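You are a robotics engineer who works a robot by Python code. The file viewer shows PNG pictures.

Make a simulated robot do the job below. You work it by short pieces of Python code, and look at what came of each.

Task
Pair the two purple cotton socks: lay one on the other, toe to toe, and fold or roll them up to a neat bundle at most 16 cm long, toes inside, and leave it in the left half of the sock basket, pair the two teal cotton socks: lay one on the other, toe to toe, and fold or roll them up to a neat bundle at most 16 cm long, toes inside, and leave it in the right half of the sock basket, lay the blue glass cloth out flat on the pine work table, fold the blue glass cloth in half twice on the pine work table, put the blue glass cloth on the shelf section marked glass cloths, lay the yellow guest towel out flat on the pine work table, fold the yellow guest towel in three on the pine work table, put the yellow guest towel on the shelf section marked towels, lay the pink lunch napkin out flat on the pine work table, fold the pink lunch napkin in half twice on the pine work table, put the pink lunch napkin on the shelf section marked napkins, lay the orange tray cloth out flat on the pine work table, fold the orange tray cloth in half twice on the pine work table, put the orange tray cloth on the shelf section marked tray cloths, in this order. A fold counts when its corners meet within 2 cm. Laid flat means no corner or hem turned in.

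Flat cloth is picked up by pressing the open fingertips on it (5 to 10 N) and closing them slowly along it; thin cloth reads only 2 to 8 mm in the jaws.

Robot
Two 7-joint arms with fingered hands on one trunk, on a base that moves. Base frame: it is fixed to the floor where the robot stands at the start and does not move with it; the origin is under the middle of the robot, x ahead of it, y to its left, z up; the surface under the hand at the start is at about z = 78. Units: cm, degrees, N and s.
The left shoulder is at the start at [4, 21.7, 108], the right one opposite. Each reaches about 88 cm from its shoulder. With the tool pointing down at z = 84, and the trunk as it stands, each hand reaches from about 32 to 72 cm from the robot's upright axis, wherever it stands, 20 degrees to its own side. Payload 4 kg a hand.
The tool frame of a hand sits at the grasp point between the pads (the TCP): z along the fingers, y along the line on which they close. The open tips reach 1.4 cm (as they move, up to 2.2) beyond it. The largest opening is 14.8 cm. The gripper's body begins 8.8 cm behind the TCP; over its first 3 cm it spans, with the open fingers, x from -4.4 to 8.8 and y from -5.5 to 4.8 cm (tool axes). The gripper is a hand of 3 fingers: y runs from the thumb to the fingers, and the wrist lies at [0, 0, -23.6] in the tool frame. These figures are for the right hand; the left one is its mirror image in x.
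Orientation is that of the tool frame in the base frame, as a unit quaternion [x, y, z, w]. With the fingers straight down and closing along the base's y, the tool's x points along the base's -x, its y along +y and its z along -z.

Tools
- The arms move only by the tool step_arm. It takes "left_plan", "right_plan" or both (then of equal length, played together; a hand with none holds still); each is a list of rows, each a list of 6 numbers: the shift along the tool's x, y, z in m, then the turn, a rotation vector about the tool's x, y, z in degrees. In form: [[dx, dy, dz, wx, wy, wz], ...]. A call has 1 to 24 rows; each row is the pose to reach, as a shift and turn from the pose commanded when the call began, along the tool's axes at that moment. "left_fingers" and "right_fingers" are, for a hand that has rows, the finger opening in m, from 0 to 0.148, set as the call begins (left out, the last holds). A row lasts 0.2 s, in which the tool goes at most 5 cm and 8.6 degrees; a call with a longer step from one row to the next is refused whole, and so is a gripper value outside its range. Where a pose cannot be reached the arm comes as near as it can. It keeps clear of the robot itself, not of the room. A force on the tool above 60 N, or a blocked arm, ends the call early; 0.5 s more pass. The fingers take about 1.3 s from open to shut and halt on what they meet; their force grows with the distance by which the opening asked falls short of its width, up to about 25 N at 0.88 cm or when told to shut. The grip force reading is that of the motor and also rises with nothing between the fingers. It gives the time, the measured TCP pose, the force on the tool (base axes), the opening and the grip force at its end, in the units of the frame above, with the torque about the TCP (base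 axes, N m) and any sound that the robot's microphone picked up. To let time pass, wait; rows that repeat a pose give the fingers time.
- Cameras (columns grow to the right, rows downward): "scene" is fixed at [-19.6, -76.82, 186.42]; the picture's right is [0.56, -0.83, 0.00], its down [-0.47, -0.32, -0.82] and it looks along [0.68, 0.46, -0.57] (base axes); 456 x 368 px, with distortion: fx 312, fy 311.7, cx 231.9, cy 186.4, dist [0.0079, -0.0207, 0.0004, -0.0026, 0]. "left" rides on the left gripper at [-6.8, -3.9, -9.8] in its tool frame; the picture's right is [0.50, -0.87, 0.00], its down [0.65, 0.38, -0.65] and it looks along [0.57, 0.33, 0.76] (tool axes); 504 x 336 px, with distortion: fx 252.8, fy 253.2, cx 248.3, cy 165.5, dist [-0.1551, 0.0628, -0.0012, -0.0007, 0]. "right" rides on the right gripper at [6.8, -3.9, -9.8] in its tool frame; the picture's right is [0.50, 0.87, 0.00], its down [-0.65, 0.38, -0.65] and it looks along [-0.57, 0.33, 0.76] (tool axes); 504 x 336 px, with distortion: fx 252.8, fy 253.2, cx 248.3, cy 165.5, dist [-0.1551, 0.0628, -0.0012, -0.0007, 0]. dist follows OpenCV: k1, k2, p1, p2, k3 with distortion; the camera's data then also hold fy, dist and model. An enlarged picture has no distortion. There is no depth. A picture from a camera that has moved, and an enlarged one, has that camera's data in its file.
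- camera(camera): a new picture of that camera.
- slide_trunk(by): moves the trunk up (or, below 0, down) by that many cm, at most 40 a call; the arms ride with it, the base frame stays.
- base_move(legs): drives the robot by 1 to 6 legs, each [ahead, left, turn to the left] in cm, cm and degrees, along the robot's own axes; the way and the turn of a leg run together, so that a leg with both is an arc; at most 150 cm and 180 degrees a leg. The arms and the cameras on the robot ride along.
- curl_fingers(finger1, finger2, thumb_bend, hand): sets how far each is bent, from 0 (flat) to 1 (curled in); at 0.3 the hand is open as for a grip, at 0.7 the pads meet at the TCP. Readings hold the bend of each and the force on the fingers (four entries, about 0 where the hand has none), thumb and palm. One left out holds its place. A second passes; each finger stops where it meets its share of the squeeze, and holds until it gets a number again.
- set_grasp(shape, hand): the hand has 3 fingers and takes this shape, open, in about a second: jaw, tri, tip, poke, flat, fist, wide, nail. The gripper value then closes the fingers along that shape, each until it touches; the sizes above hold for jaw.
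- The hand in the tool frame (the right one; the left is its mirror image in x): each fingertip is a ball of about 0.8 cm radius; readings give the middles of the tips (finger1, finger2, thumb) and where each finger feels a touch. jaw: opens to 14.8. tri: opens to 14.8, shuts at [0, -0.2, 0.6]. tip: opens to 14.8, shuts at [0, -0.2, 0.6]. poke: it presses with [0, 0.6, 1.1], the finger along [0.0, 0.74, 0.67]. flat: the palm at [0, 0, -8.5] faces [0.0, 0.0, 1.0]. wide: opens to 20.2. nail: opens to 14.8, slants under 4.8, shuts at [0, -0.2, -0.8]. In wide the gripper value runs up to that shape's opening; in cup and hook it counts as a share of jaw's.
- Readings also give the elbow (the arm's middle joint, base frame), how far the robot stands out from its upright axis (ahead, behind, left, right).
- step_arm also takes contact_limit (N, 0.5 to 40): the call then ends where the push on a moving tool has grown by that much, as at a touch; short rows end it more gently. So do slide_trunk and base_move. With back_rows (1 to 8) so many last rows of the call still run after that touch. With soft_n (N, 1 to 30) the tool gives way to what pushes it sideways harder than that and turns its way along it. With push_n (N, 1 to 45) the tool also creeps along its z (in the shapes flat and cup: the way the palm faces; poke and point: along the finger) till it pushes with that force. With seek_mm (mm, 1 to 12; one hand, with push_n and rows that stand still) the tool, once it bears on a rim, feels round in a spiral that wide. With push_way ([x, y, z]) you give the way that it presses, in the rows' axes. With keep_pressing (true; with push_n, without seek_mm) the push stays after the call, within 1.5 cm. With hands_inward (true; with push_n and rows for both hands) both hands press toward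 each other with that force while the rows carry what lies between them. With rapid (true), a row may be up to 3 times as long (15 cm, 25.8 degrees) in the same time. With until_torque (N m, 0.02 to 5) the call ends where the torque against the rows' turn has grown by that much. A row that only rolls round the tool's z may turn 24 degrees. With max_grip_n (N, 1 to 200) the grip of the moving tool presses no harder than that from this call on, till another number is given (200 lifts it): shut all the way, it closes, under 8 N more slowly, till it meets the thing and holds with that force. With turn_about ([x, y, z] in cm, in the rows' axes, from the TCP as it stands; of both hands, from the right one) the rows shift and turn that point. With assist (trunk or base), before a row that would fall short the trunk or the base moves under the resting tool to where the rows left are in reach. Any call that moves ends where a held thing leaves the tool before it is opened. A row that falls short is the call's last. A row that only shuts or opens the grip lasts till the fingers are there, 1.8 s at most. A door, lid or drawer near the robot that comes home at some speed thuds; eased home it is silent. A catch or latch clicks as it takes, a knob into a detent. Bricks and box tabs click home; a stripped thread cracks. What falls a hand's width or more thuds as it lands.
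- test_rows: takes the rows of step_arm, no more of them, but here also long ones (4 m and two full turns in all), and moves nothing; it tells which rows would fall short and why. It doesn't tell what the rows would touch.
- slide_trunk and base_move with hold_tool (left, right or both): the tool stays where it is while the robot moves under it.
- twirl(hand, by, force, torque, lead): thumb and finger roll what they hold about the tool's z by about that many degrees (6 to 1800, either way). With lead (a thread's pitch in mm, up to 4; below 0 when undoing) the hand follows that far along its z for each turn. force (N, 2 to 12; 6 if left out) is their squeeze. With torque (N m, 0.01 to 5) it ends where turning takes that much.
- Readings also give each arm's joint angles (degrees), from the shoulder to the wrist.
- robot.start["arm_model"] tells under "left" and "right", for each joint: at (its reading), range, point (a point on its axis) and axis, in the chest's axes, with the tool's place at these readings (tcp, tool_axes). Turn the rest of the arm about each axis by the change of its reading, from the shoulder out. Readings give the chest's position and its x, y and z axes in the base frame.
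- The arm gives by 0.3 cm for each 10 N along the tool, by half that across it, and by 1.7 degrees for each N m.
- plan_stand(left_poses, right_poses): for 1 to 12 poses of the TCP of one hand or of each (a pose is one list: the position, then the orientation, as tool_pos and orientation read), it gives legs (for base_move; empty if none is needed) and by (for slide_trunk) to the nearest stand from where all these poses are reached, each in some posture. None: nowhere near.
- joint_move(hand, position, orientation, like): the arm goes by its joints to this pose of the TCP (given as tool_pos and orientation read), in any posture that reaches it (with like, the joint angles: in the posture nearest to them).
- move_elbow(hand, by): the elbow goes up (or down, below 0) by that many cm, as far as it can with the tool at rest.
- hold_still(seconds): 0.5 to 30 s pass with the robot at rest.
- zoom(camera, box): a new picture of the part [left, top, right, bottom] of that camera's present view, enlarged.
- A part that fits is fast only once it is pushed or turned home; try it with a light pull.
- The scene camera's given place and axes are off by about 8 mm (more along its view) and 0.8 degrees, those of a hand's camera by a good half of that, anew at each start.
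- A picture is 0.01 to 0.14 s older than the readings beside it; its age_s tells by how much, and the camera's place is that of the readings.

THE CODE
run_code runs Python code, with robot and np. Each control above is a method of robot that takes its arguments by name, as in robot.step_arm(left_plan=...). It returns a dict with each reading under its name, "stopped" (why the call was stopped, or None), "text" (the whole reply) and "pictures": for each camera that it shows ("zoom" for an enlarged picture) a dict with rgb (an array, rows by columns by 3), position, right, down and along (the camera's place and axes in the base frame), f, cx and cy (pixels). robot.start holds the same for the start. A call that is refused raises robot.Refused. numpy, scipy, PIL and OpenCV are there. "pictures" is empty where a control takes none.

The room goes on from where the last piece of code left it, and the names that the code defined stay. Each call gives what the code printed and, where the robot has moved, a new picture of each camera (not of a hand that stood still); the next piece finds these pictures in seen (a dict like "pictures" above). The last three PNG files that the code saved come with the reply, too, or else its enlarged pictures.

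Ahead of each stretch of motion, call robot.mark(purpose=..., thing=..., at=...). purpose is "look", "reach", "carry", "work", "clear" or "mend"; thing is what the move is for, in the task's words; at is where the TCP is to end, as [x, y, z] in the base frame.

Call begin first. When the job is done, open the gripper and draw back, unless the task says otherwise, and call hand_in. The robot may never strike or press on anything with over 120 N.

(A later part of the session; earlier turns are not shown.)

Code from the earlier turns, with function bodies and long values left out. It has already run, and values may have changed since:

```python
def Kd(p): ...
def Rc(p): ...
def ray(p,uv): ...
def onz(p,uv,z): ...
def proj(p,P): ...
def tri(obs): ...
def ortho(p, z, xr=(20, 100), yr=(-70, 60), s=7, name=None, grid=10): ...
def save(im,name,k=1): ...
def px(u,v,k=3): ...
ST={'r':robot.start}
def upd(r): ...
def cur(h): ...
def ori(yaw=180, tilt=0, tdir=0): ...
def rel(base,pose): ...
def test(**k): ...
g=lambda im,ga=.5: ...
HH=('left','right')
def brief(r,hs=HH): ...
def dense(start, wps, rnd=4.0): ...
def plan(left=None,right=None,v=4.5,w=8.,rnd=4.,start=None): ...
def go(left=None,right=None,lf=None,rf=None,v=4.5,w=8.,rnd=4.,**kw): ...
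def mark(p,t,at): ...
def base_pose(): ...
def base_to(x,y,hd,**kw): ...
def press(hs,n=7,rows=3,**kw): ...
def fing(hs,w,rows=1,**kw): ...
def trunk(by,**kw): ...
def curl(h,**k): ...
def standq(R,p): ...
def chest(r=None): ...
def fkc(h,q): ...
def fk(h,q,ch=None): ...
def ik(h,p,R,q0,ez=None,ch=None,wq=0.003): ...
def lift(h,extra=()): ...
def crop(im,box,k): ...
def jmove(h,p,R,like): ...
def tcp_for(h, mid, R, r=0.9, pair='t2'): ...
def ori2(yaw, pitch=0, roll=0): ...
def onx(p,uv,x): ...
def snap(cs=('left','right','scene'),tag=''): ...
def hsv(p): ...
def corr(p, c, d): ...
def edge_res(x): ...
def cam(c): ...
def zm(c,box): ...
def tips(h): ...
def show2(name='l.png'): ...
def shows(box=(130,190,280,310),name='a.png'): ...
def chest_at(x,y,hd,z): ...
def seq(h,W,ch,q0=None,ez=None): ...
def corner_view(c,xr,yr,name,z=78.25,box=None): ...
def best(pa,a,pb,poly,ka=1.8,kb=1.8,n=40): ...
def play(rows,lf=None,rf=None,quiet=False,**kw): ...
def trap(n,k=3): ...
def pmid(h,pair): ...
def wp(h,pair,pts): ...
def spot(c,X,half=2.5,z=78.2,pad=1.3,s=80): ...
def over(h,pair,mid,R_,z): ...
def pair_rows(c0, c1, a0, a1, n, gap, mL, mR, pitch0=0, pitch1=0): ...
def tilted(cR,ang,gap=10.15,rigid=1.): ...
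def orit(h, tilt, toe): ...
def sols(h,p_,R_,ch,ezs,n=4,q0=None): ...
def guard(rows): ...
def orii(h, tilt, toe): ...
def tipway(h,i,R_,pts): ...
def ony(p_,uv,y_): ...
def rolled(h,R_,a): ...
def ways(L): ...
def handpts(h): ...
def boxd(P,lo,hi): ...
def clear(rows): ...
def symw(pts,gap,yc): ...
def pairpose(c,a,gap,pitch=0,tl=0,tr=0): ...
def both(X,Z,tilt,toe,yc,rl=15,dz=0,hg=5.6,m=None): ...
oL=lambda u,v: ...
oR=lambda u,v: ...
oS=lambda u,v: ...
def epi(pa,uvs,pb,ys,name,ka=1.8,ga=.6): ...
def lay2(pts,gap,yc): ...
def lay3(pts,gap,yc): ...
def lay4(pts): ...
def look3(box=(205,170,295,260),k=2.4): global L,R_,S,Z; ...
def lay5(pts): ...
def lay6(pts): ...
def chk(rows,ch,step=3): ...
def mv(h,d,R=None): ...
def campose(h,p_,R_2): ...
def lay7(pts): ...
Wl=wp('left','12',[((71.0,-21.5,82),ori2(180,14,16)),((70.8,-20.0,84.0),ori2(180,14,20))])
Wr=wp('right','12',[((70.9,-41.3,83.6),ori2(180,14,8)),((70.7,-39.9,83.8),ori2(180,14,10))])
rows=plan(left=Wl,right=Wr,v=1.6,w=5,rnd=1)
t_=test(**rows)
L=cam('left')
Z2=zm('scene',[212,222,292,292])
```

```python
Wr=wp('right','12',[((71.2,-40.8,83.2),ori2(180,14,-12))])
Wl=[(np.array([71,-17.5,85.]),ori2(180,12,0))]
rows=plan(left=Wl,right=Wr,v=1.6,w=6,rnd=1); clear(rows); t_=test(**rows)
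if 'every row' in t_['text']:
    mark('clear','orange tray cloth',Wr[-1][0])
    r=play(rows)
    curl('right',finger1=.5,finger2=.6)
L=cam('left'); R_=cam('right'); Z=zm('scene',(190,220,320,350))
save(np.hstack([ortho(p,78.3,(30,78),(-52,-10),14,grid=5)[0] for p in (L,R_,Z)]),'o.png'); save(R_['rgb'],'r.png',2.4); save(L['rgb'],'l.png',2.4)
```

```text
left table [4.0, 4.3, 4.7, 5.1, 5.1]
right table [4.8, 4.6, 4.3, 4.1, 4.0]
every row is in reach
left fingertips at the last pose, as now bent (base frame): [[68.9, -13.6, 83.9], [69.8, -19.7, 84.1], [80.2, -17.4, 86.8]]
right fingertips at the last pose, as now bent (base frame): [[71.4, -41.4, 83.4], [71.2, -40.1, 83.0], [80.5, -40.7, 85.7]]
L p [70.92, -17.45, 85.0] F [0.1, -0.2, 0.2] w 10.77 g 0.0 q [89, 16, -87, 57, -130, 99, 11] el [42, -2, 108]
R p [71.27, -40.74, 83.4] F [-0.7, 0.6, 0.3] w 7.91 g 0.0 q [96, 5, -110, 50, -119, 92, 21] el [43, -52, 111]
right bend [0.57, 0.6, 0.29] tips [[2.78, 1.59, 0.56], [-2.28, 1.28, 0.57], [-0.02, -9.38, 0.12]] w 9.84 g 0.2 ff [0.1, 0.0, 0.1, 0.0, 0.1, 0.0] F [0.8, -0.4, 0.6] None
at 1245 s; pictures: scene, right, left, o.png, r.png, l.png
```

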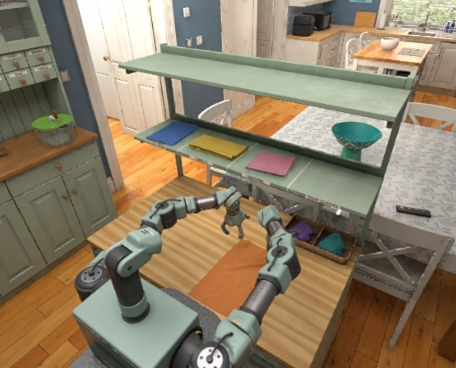

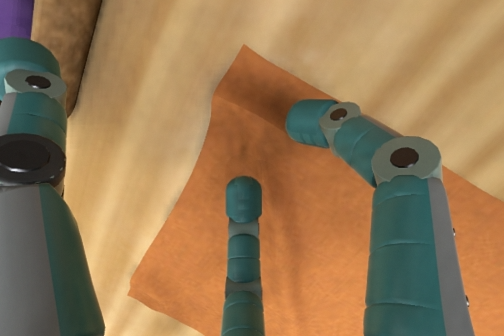

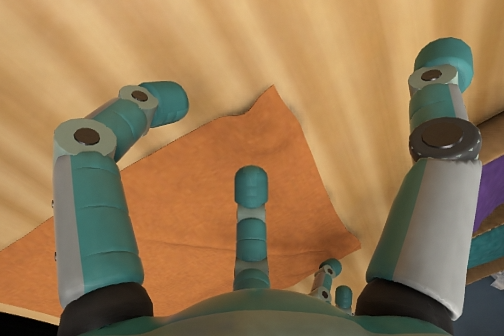

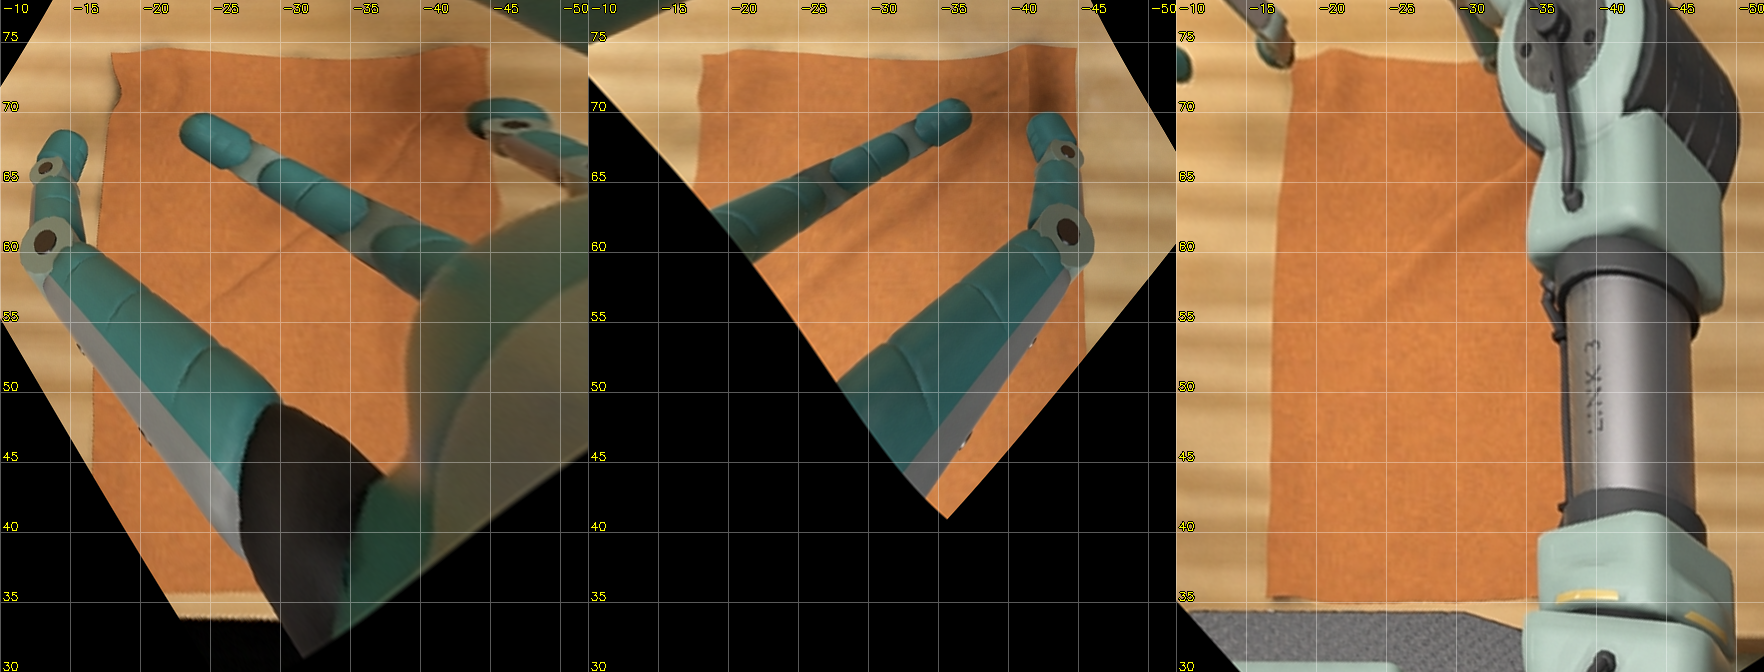

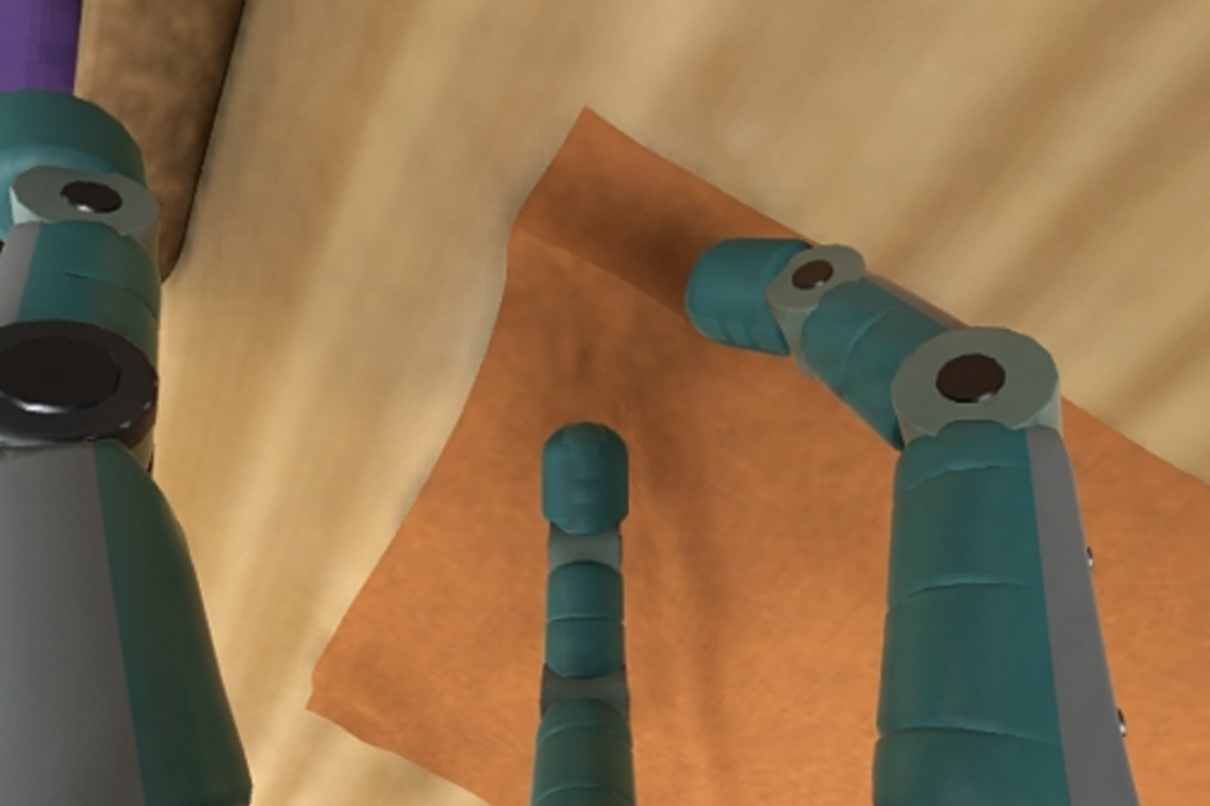

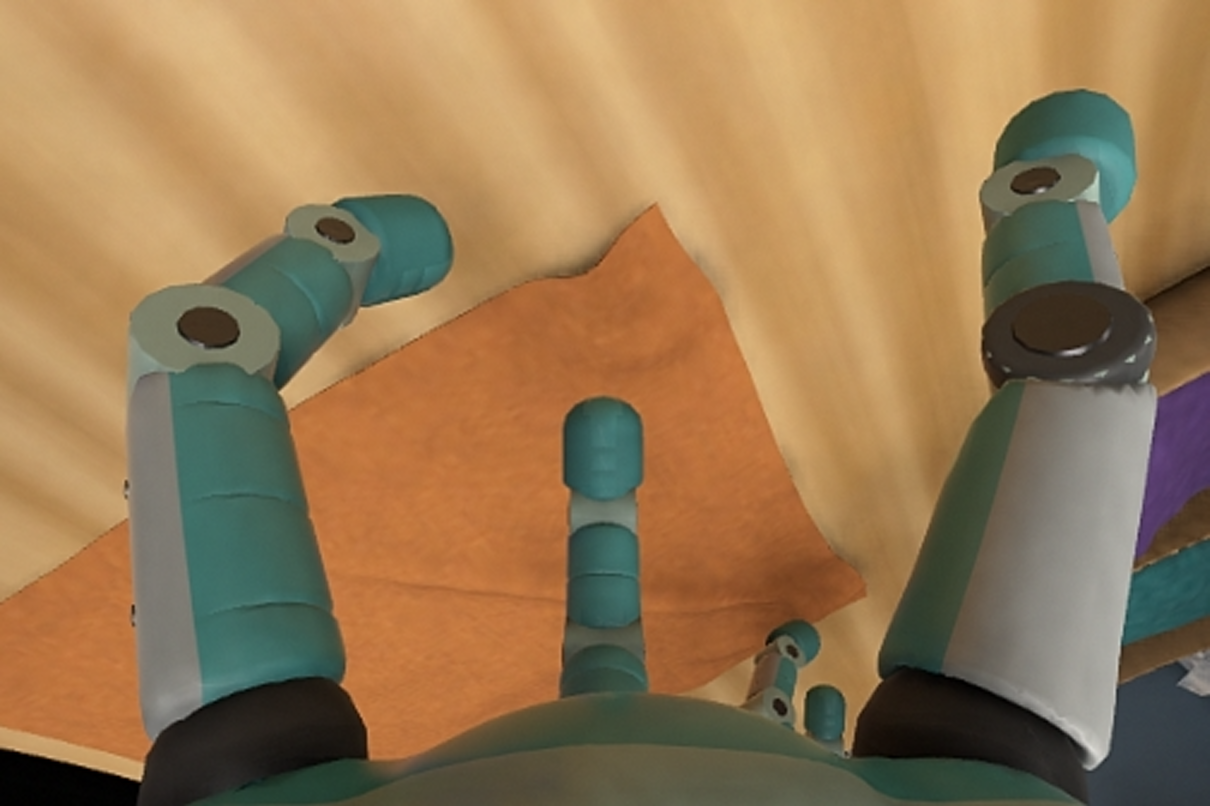

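```python
Rl1=ori2(180,14,-10); Rr1=ori2(180,14,10)
rows=plan(left=tipway('left',0,Rl1,[(72.4,-19,81),(72.6,-19.2,79.3)]),right=tipway('right',0,Rr1,[(72.6,-43.6,81),(72.9,-43.6,79.3)]),v=2,w=6,rnd=1); clear(rows); t_=test(**rows)
if 'every row' in t_['text']:
    mark('work','orange tray cloth',rows['right'][-1][0])
    r=play(rows); r=press(HH,3.5,4)
    for h in HH: print(tips(h).round(1).tolist())
```

```text
left table [4.7, 3.9, 3.2, 2.5, 1.2, 0.4]
right table [3.2, 3.1, 2.9, 2.3, 1.2, 0.4]
every row is in reach
left fingertips at the last pose, as now bent (base frame): [[72.6, -19.2, 79.3], [73.3, -25.3, 80.5], [83.5, -23.0, 83.2]]
right fingertips at the last pose, as now bent (base frame): [[72.9, -43.6, 79.3], [73.1, -38.6, 80.3], [83.3, -40.9, 82.9]]
L p [74.61, -22.82, 81.09] F [0.6, 0.0, 0.0] w 10.68 g 0.1 q [83, 7, -80, 39, -125, 86, 4] el [43, -7, 105]
R p [74.27, -40.93, 80.86] F [-0.8, -1.0, 1.6] w 10.86 g 0.7 q [88, 12, -96, 43, -108, 78, 7] el [43, -56, 107]
L p [74.59, -22.97, 80.7] F [-0.4, 0.7, 4.1] w 10.64 g 1.2 q [83, 6, -80, 37, -125, 86, 4] el [43, -8, 104]
R p [74.39, -40.8, 80.71] F [-0.4, -1.4, 3.1] w 10.86 g 0.2 q [87, 12, -96, 42, -108, 78, 7] el [43, -56, 107]
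[[72.8, -19.2, 79.0], [73.4, -25.4, 80.1], [83.7, -23.0, 83.0]]
[[72.6, -44.5, 79.0], [73.2, -38.5, 80.2], [83.8, -40.8, 83.2]]
at 1249 s; pictures: scene, right, left
```

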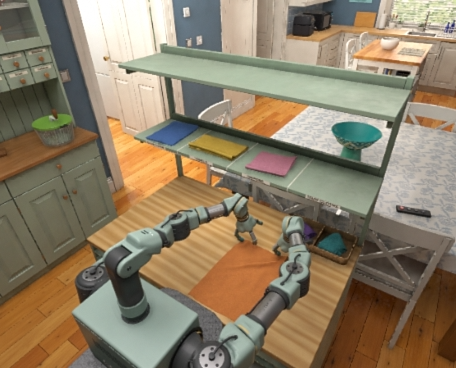

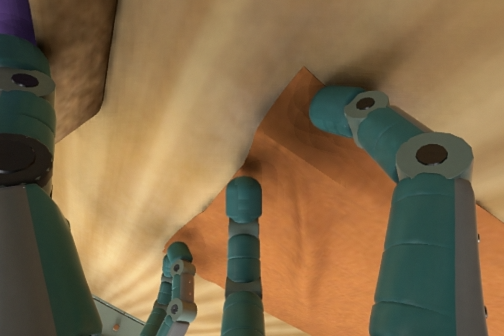

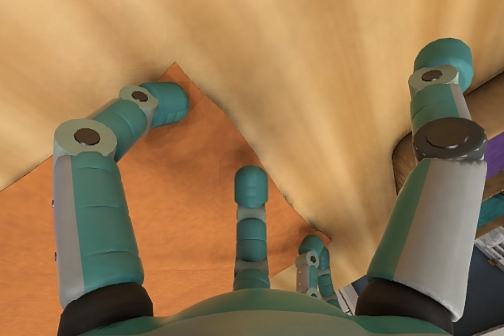

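```python
S=cam('scene'); save(S['rgb'],'s.png',2)
print(proj(S,np.array([[35,-16,78],[75,-16,78],[75,-46,78],[35,-46,78.]])))
look3((225,175,330,275))
brief(ST['r']); print(tips('left'),tips('right'))
```

```text
[[186.19 294.31]
 [239.23 235.54]
 [295.77 260.67]
 [249.95 332.65]]
L p [74.59, -22.97, 80.7] F [-0.4, 0.7, 4.1] w 10.64 g 1.2 q [83, 6, -80, 37, -125, 86, 4] el [43, -8, 104]
R p [74.39, -40.8, 80.71] F [-0.4, -1.4, 3.1] w 10.86 g 0.2 q [87, 12, -96, 42, -108, 78, 7] el [43, -56, 107]
[[ 72.77 -19.16  78.97]
 [ 73.39 -25.36  80.13]
 [ 83.65 -23.03  82.96]] [[ 72.62 -44.48  79.  ]
 [ 73.19 -38.46  80.23]
 [ 83.75 -40.77  83.21]]
at 1249 s; pictures: z.png, l.png, r.png
```

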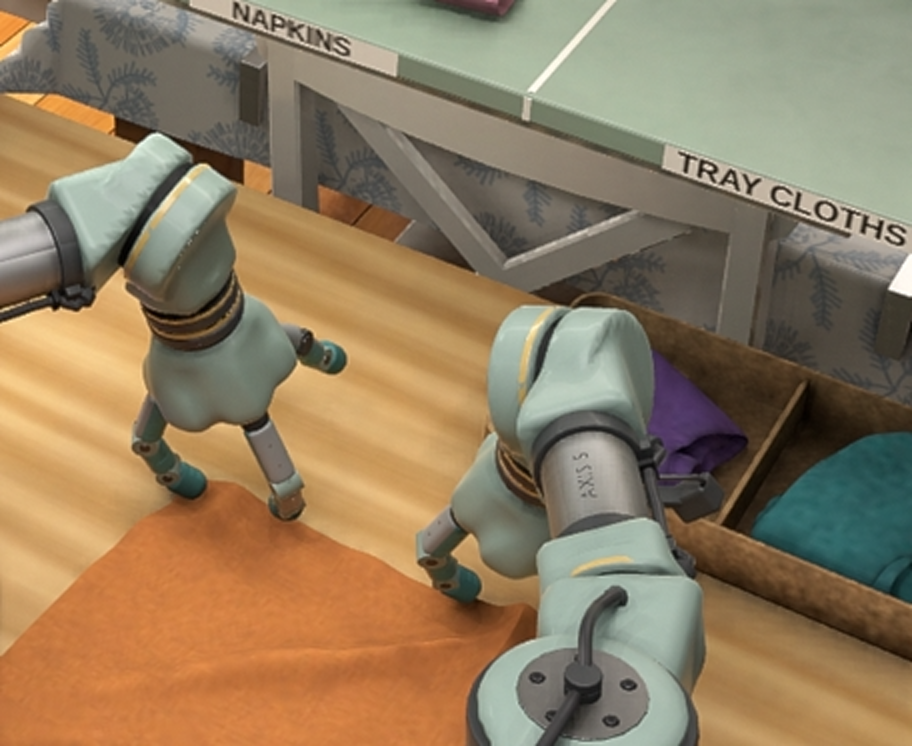

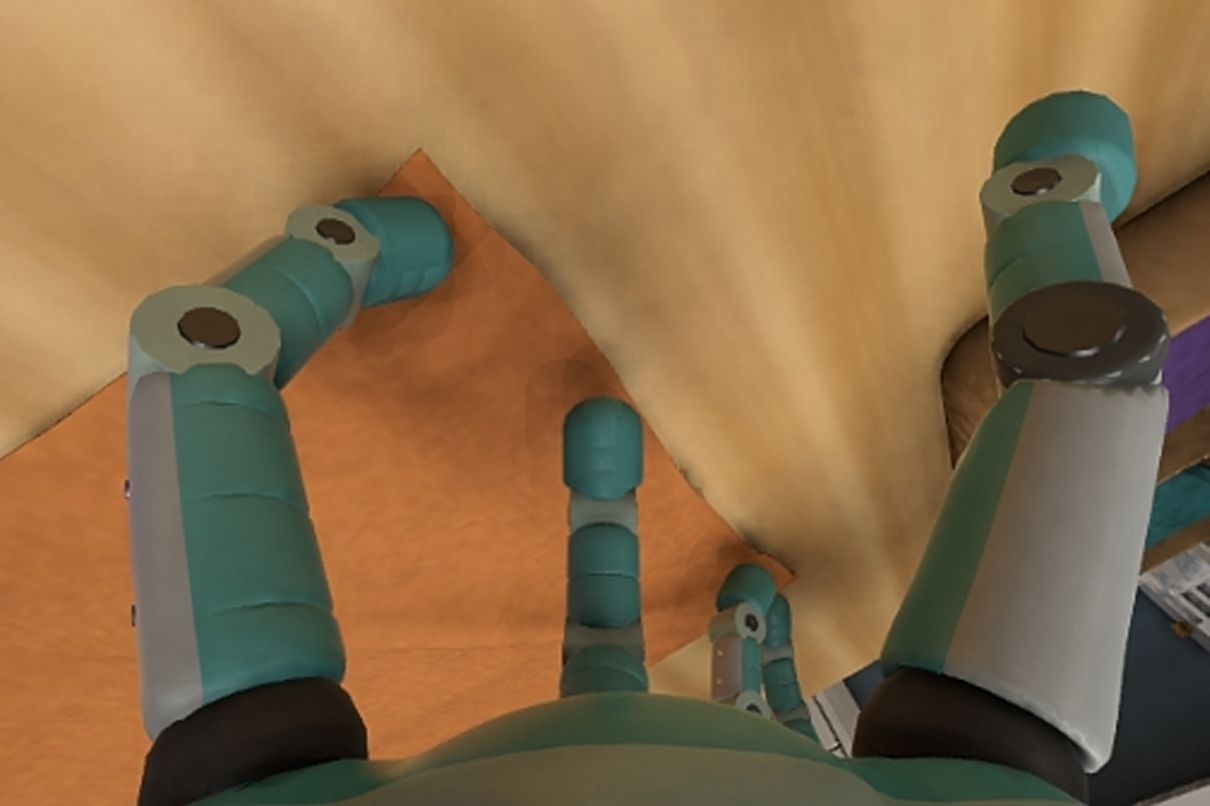

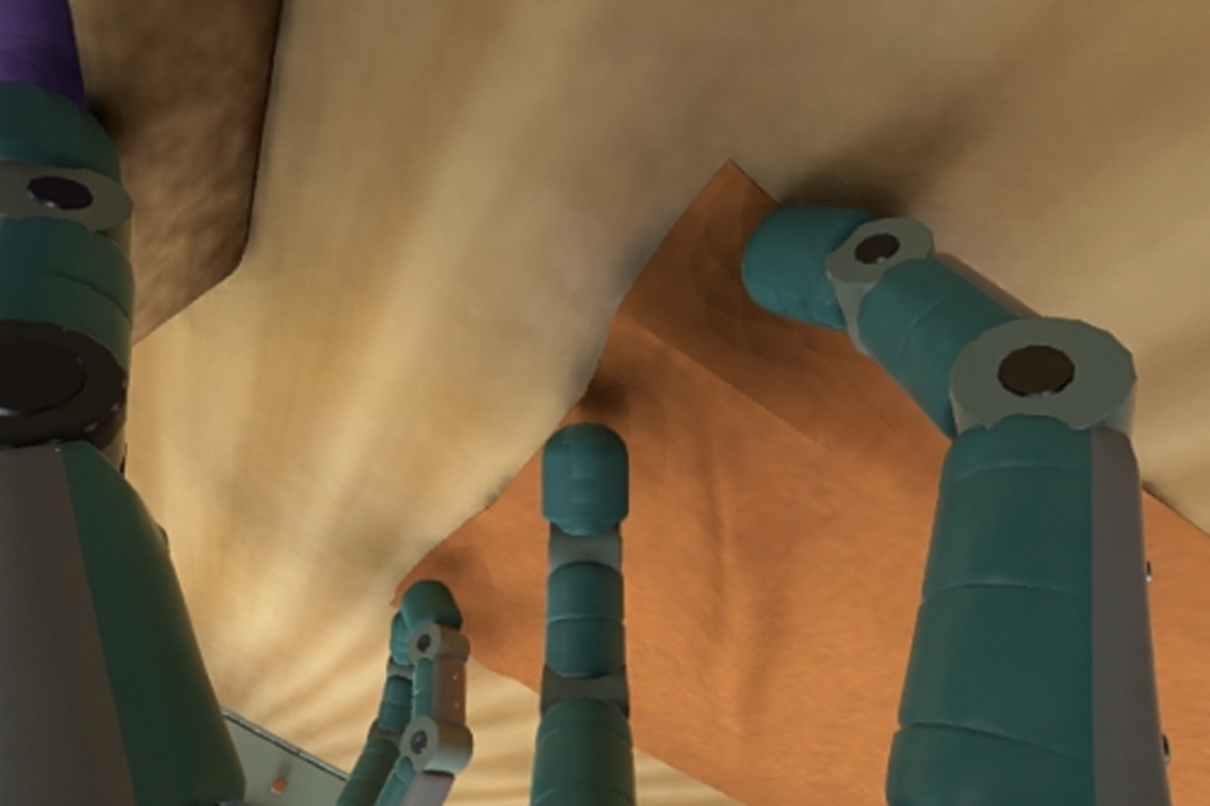

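```python
pl,Rl=cur('left'); pr,Rr=cur('right')
mark('work','orange tray cloth',pl+[0,1.5,0])
f=[.25,.5,.75,1.,1.]
rows={'left':[(pl+np.array([0,1.5,0])*k,Rl) for k in f],'right':[(pr+np.array([-0.1,-0.9,0])*k,Rr) for k in f]}
r=play(rows,push_n=3)
look3((225,175,330,275)); print(tips('left'),tips('right'))
```

```text
L p [74.62, -21.48, 80.68] F [0.6, 2.2, 5.8] w 10.7 g 1.8 q [83, 8, -80, 38, -125, 86, 3] el [43, -6, 104]
R p [74.49, -41.57, 80.82] F [1.0, 0.9, 3.8] w 10.71 g 2.1 q [87, 13, -96, 44, -108, 78, 7] el [43, -57, 107]
[[ 72.73 -17.86  78.84]
 [ 73.42 -23.87  80.1 ]
 [ 83.68 -21.56  82.94]] [[ 72.72 -45.25  79.05]
 [ 73.29 -39.23  80.33]
 [ 83.52 -41.52  83.11]]
at 1251 s; pictures: scene, right, left, z.png, l.png, r.png
```

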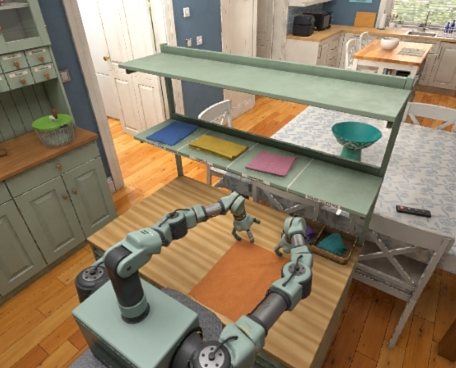

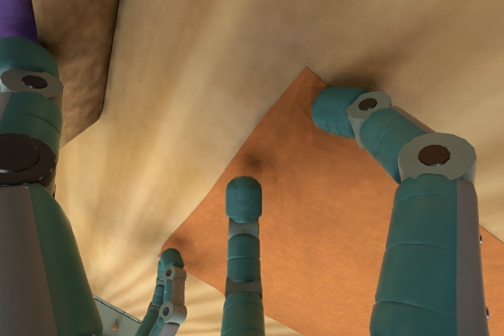

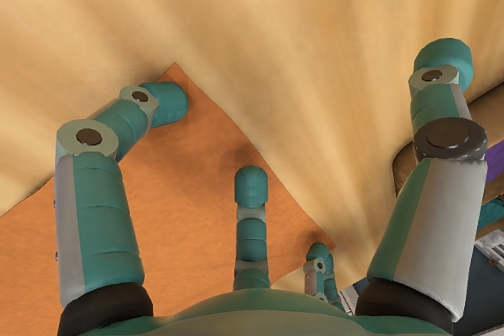

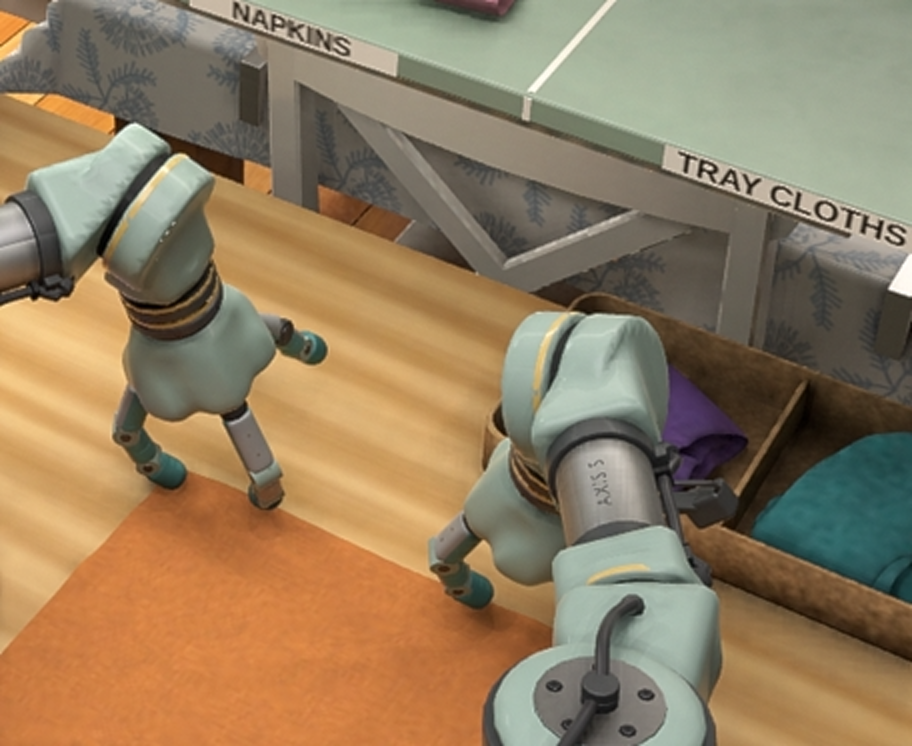

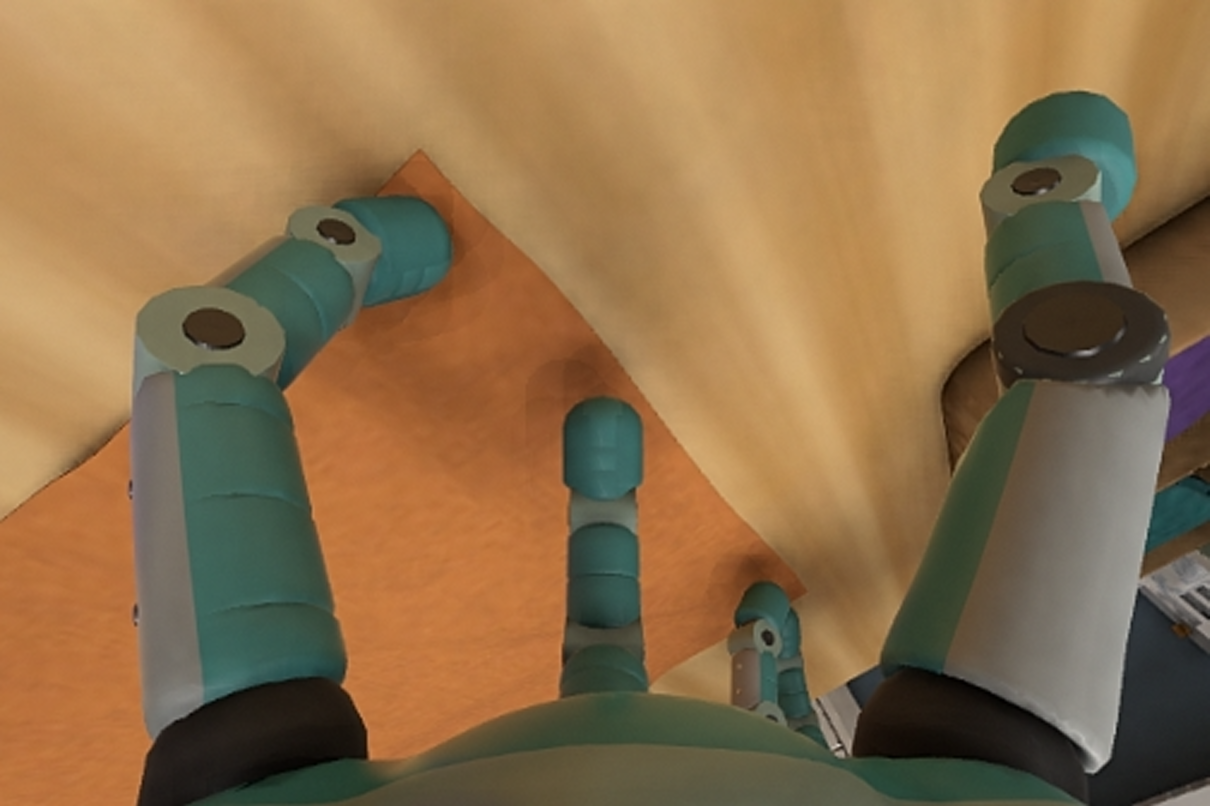

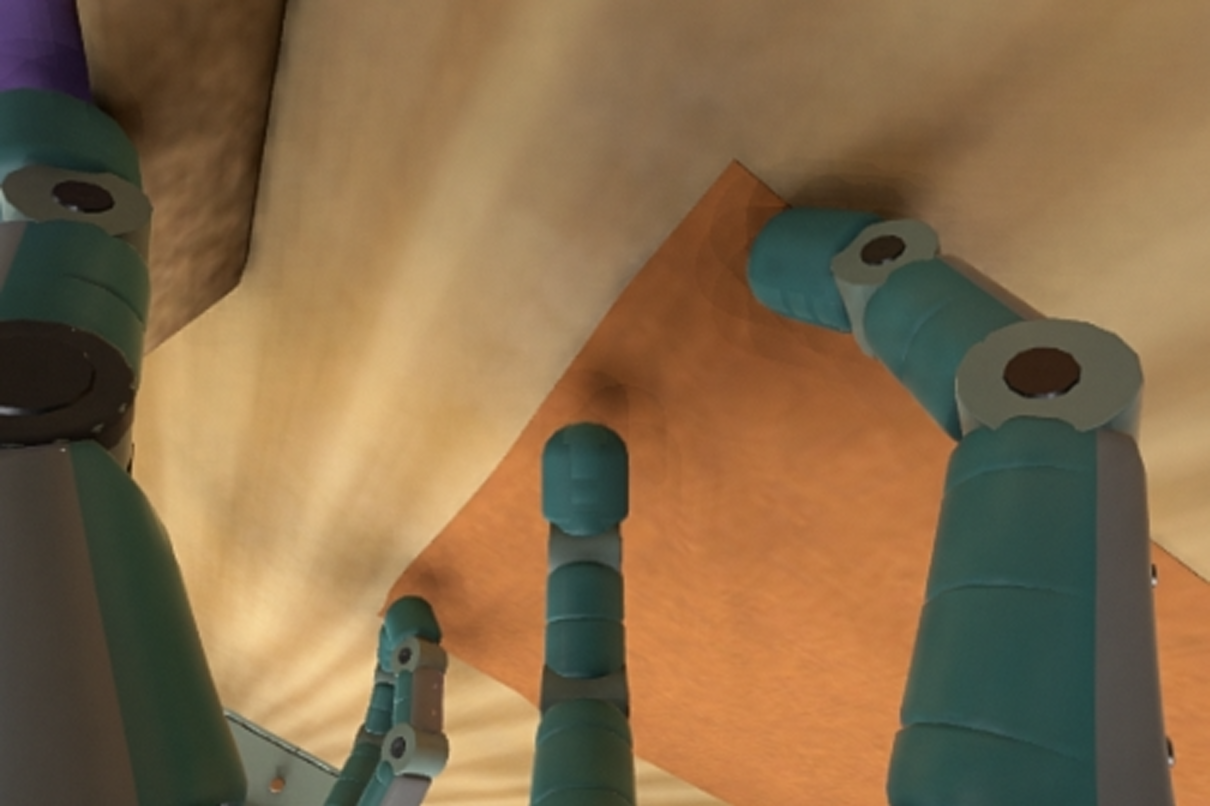

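```python
mark('reach','orange tray cloth',(54.8,-43.5,91))
rows=plan(left=[mv('left',(-.2,0,2.5)),(np.array([66,-20,88.]),ori2(168,8,-4)),(np.array([54.8,-18.5,91.]),ori(150))],
          right=[mv('right',(-.4,0,2.5)),(np.array([66,-42.5,88.]),ori2(192,8,4)),(np.array([54.8,-43.5,91.]),ori(210))],v=3.5,w=8,rnd=2.5)
clear(rows); t=test(**rows)
if 'every row' in t['text']:
    r=play(rows)
    for h in HH: curl(h,finger1=.25,finger2=.575,thumb_bend=.575)
    Z=zm('scene',[170,215,320,350]); L=cam('left'); R_=cam('right')
    save(np.hstack([ortho(p,78.2,(30,80),(-52,-10),12,grid=5)[0] for p in (L,R_,Z)]),'o.png')
    save(L['rgb'],'l.png',2.4); save(R_['rgb'],'r.png',2.4)
```

```text
left table [1.8, 4.1, 6.0, 7.8, 8.9, 9.9, 11.0, 11.4]
right table [2.0, 4.3, 6.1, 7.9, 9.0, 10.0, 11.0, 11.5]
every row is in reach
left fingertips at the last pose, as now bent (base frame): [[54.8, -14.0, 90.0], [52.6, -19.8, 90.2], [62.9, -23.1, 90.6]]
right fingertips at the last pose, as now bent (base frame): [[54.7, -48.1, 90.3], [52.4, -42.3, 90.3], [62.9, -38.9, 90.7]]
L p [54.87, -18.46, 90.85] F [-1.0, 0.3, -0.5] w 10.7 g 0.0 q [97, 27, -90, 93, -120, 113, -2] el [40, 6, 113]
R p [54.76, -43.61, 90.88] F [-0.7, 0.1, -0.2] w 10.68 g 0.1 q [107, 29, -104, 93, -106, 100, 1] el [39, -67, 117]
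left bend [0.36, 0.57, 0.57] tips [[-6.08, 3.6, 0.58], [2.81, 1.63, 0.57], [-0.03, -4.24, 1.04]] w 8.34 g 0.0 ff [0.0, 0.0, 0.1, 0.0, 0.0, 0.0] F [0.1, -0.3, 0.1] None
right bend [0.35, 0.57, 0.57] tips [[6.4, 3.61, 0.58], [-2.83, 1.57, 0.62], [0.02, -4.59, 1.14]] w 8.87 g 0.3 ff [0.0, 0.0, 0.1, 0.0, 0.0, 0.1] F [-0.3, -0.4, -0.9] None
at 1257 s; pictures: scene, right, left, o.png, l.png, r.png
```

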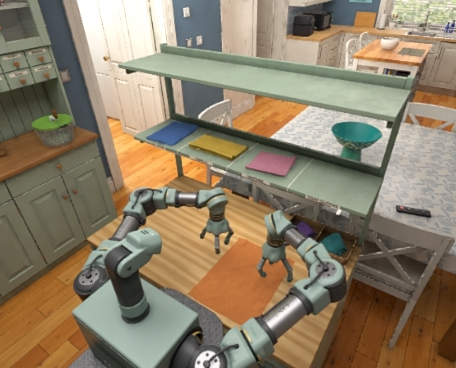

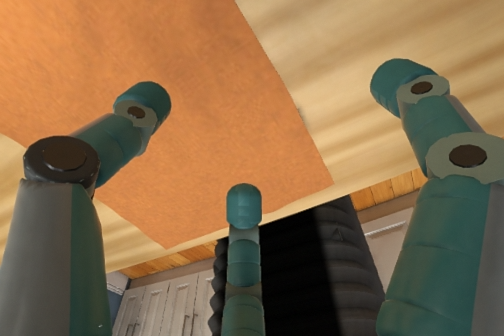

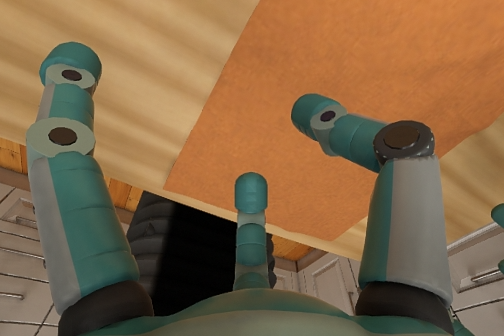

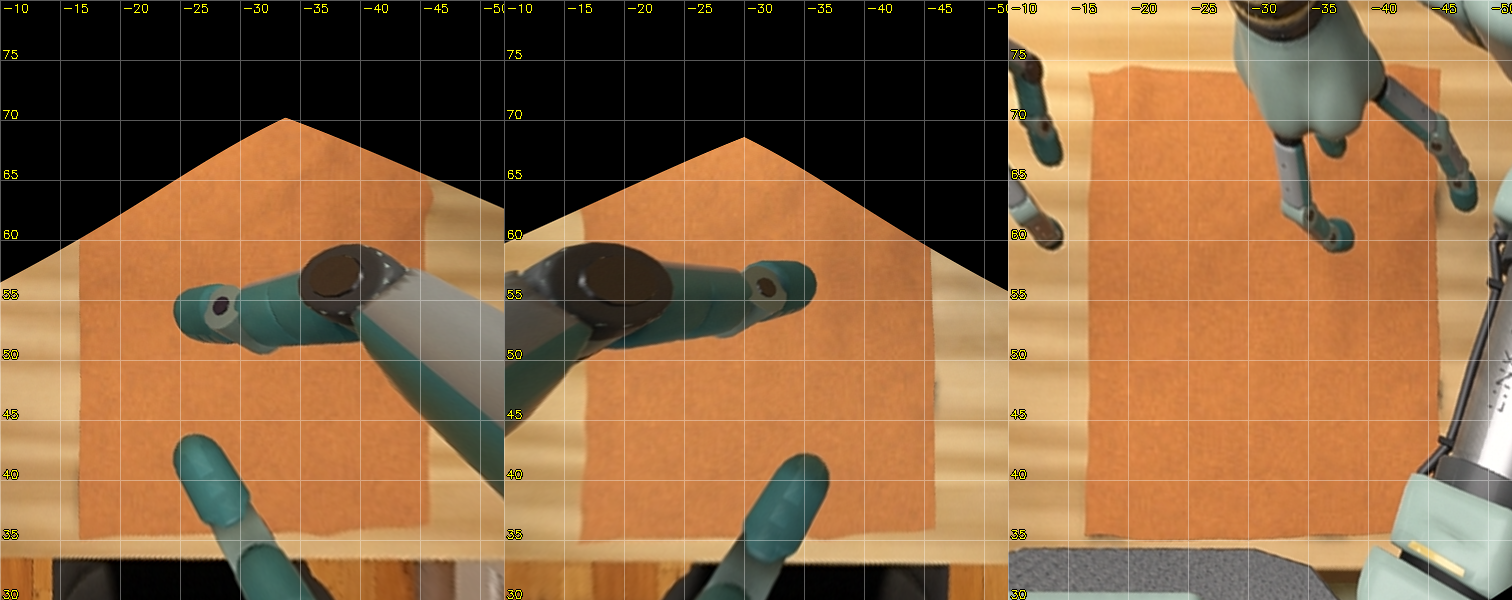

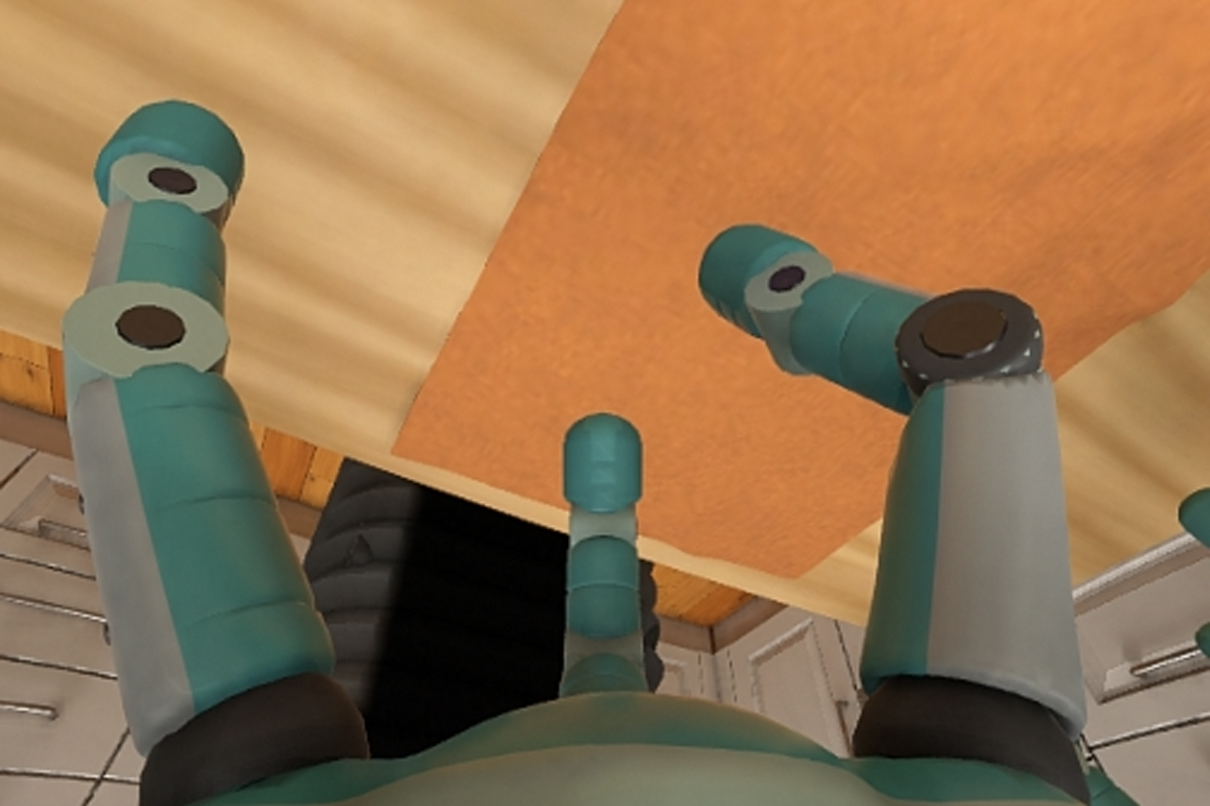

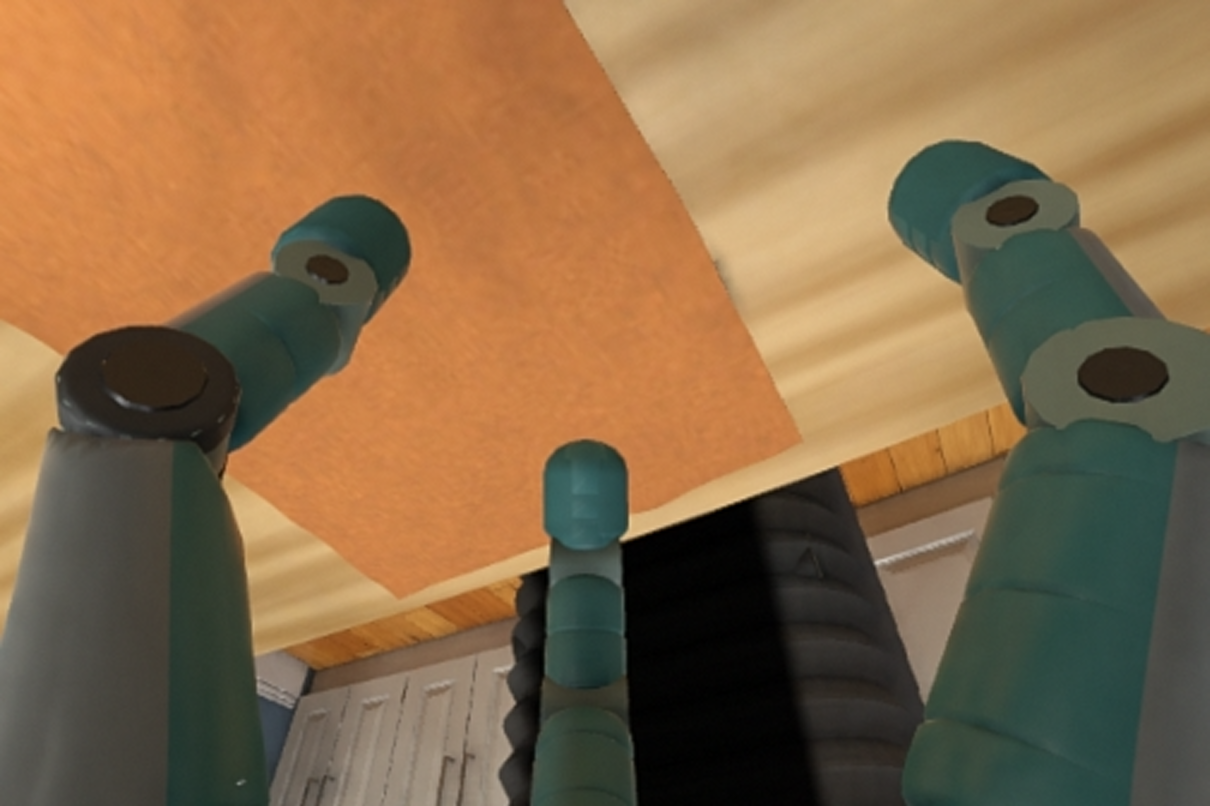

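```python
r=robot.camera(camera='left'); print([k for k in r.keys()][:40])
if 'left_fingertips' in r: upd(r); print(r['left_bend'],r['right_bend'],r['left_fingertips'],r['right_fingertips'])
Z=zm('scene',[225,222,310,280]); save(Z['rgb'],'z.png',2)
print(onz(L,[px(391,456,2.4),px(797,578,2.4)],78.2).round(1), onz(R_,[px(802,441,2.4),px(399,599,2.4)],78.2).round(1))
```

```text
['stopped', 'text', 'taken', 'pictures']
[[ 34.8 -16.7  78.2]
 [ 36.5 -45.8  78.2]] [[ 35.9 -45.9  78.2]
 [ 34.7 -16.3  78.2]]
at 1257 s; pictures: z.png
```

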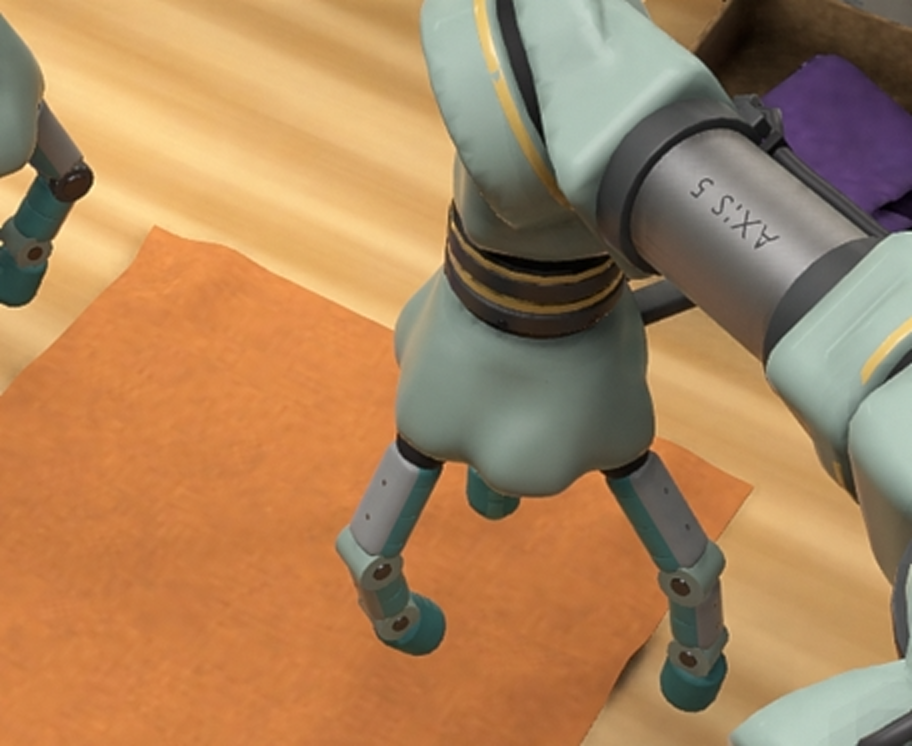

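```python
print(onz(Z,[px(155,226,2),px(752,487,2)],78.2).round(1))
mark('reach','orange tray cloth',(54.5,-18.7,83))
go(left=[(np.array([54.5,-17.5,84.]),ori(150))],right=[(np.array([55.2,-45,84.]),ori(210))],v=3)
for h in HH: print(h,ST['r'][h+'_bend'],ST['r'][h+'_fingertips'],tips(h).round(1).tolist())
```

```text
[[ 73.8 -16.9  78.2]
 [ 74.2 -46.   78.2]]
L p [54.44, -17.49, 83.96] F [-0.4, 0.5, 0.8] w 9.29 g 0.1 q [90, 29, -92, 95, -124, 107, 2] el [40, 6, 109]
R p [55.21, -44.92, 83.79] F [1.0, -0.1, 0.2] w 9.2 g 0.0 q [99, 30, -106, 94, -110, 93, 4] el [39, -68, 113]
left [0.25, 0.57, 0.57] [[-7.55, 4.41, 0.29], [2.81, 1.63, 0.57], [-0.02, -3.13, 0.49]] [[54.4, -8.7, 83.7], [51.6, -19.1, 83.4], [57.2, -19.0, 83.4]]
right [0.26, 0.57, 0.57] [[7.57, 4.38, 0.33], [-2.83, 1.57, 0.62], [-0.04, -3.21, 0.58]] [[55.2, -53.7, 83.5], [52.4, -43.2, 83.2], [58.0, -43.3, 83.2]]
at 1259 s; pictures: scene, right, left
```

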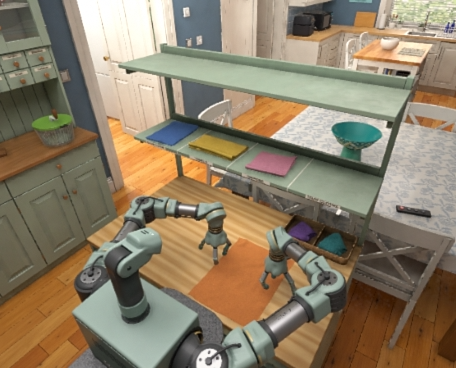

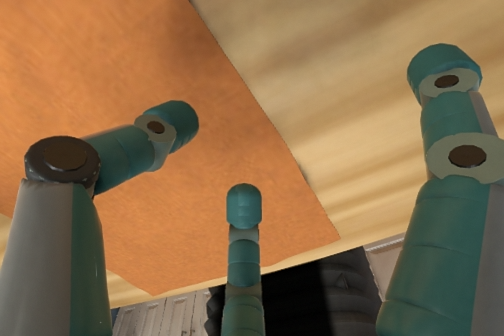

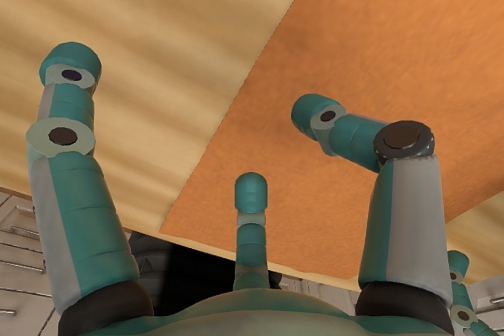

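```python
mark('reach','orange tray cloth',(54.4,-17.2,79.6))
go(left=[(over('left','t2',(54.4,-18.7),ori(150),80.1),ori(150))],right=[(over('right','t2',(55.1,-43.3),ori(210),82),ori(210))],v=3)
r=press('left',8,5); print(tips('left').round(1))
mark('work','orange tray cloth',(54.4,-17.2,79.6))
curl('left',finger2=.745,thumb_bend=.745)
Z=zm('scene',[170,215,320,350]); L=cam('left'); R_=cam('right')
save(np.hstack([ortho(p,78.2,(30,80),(-52,-10),12,grid=5)[0] for p in (L,R_,Z)]),'o.png'); save(L['rgb'],'l.png',2.4)
```

```text
L p [54.55, -17.16, 80.06] F [-0.3, 0.9, -0.4] w 9.29 g 0.0 q [86, 29, -93, 95, -126, 103, 3] el [40, 7, 106]
R p [55.13, -44.89, 82.17] F [0.5, -0.2, -0.1] w 9.24 g 0.1 q [98, 30, -107, 94, -112, 92, 5] el [39, -67, 112]
L p [54.6, -17.24, 79.53] F [-0.8, 0.4, 9.9] w 9.23 g 0.1 q [85, 29, -93, 94, -126, 102, 3] el [40, 7, 106]
[[ 54.6  -8.5  79.2]
 [ 51.8 -18.8  79. ]
 [ 57.2 -18.8  78.9]]
left bend [0.25, 0.67, 0.7] tips [[-7.55, 4.41, 0.29], [1.32, 0.8, 0.57], [0.01, -0.43, 0.46]] w 7.56 g 0.1 ff [0.0, 0.1, 0.0, 0.0, 0.0, 0.0] F [-0.9, -1.6, 8.2] None
at 1263 s; pictures: scene, right, left, o.png, l.png
```

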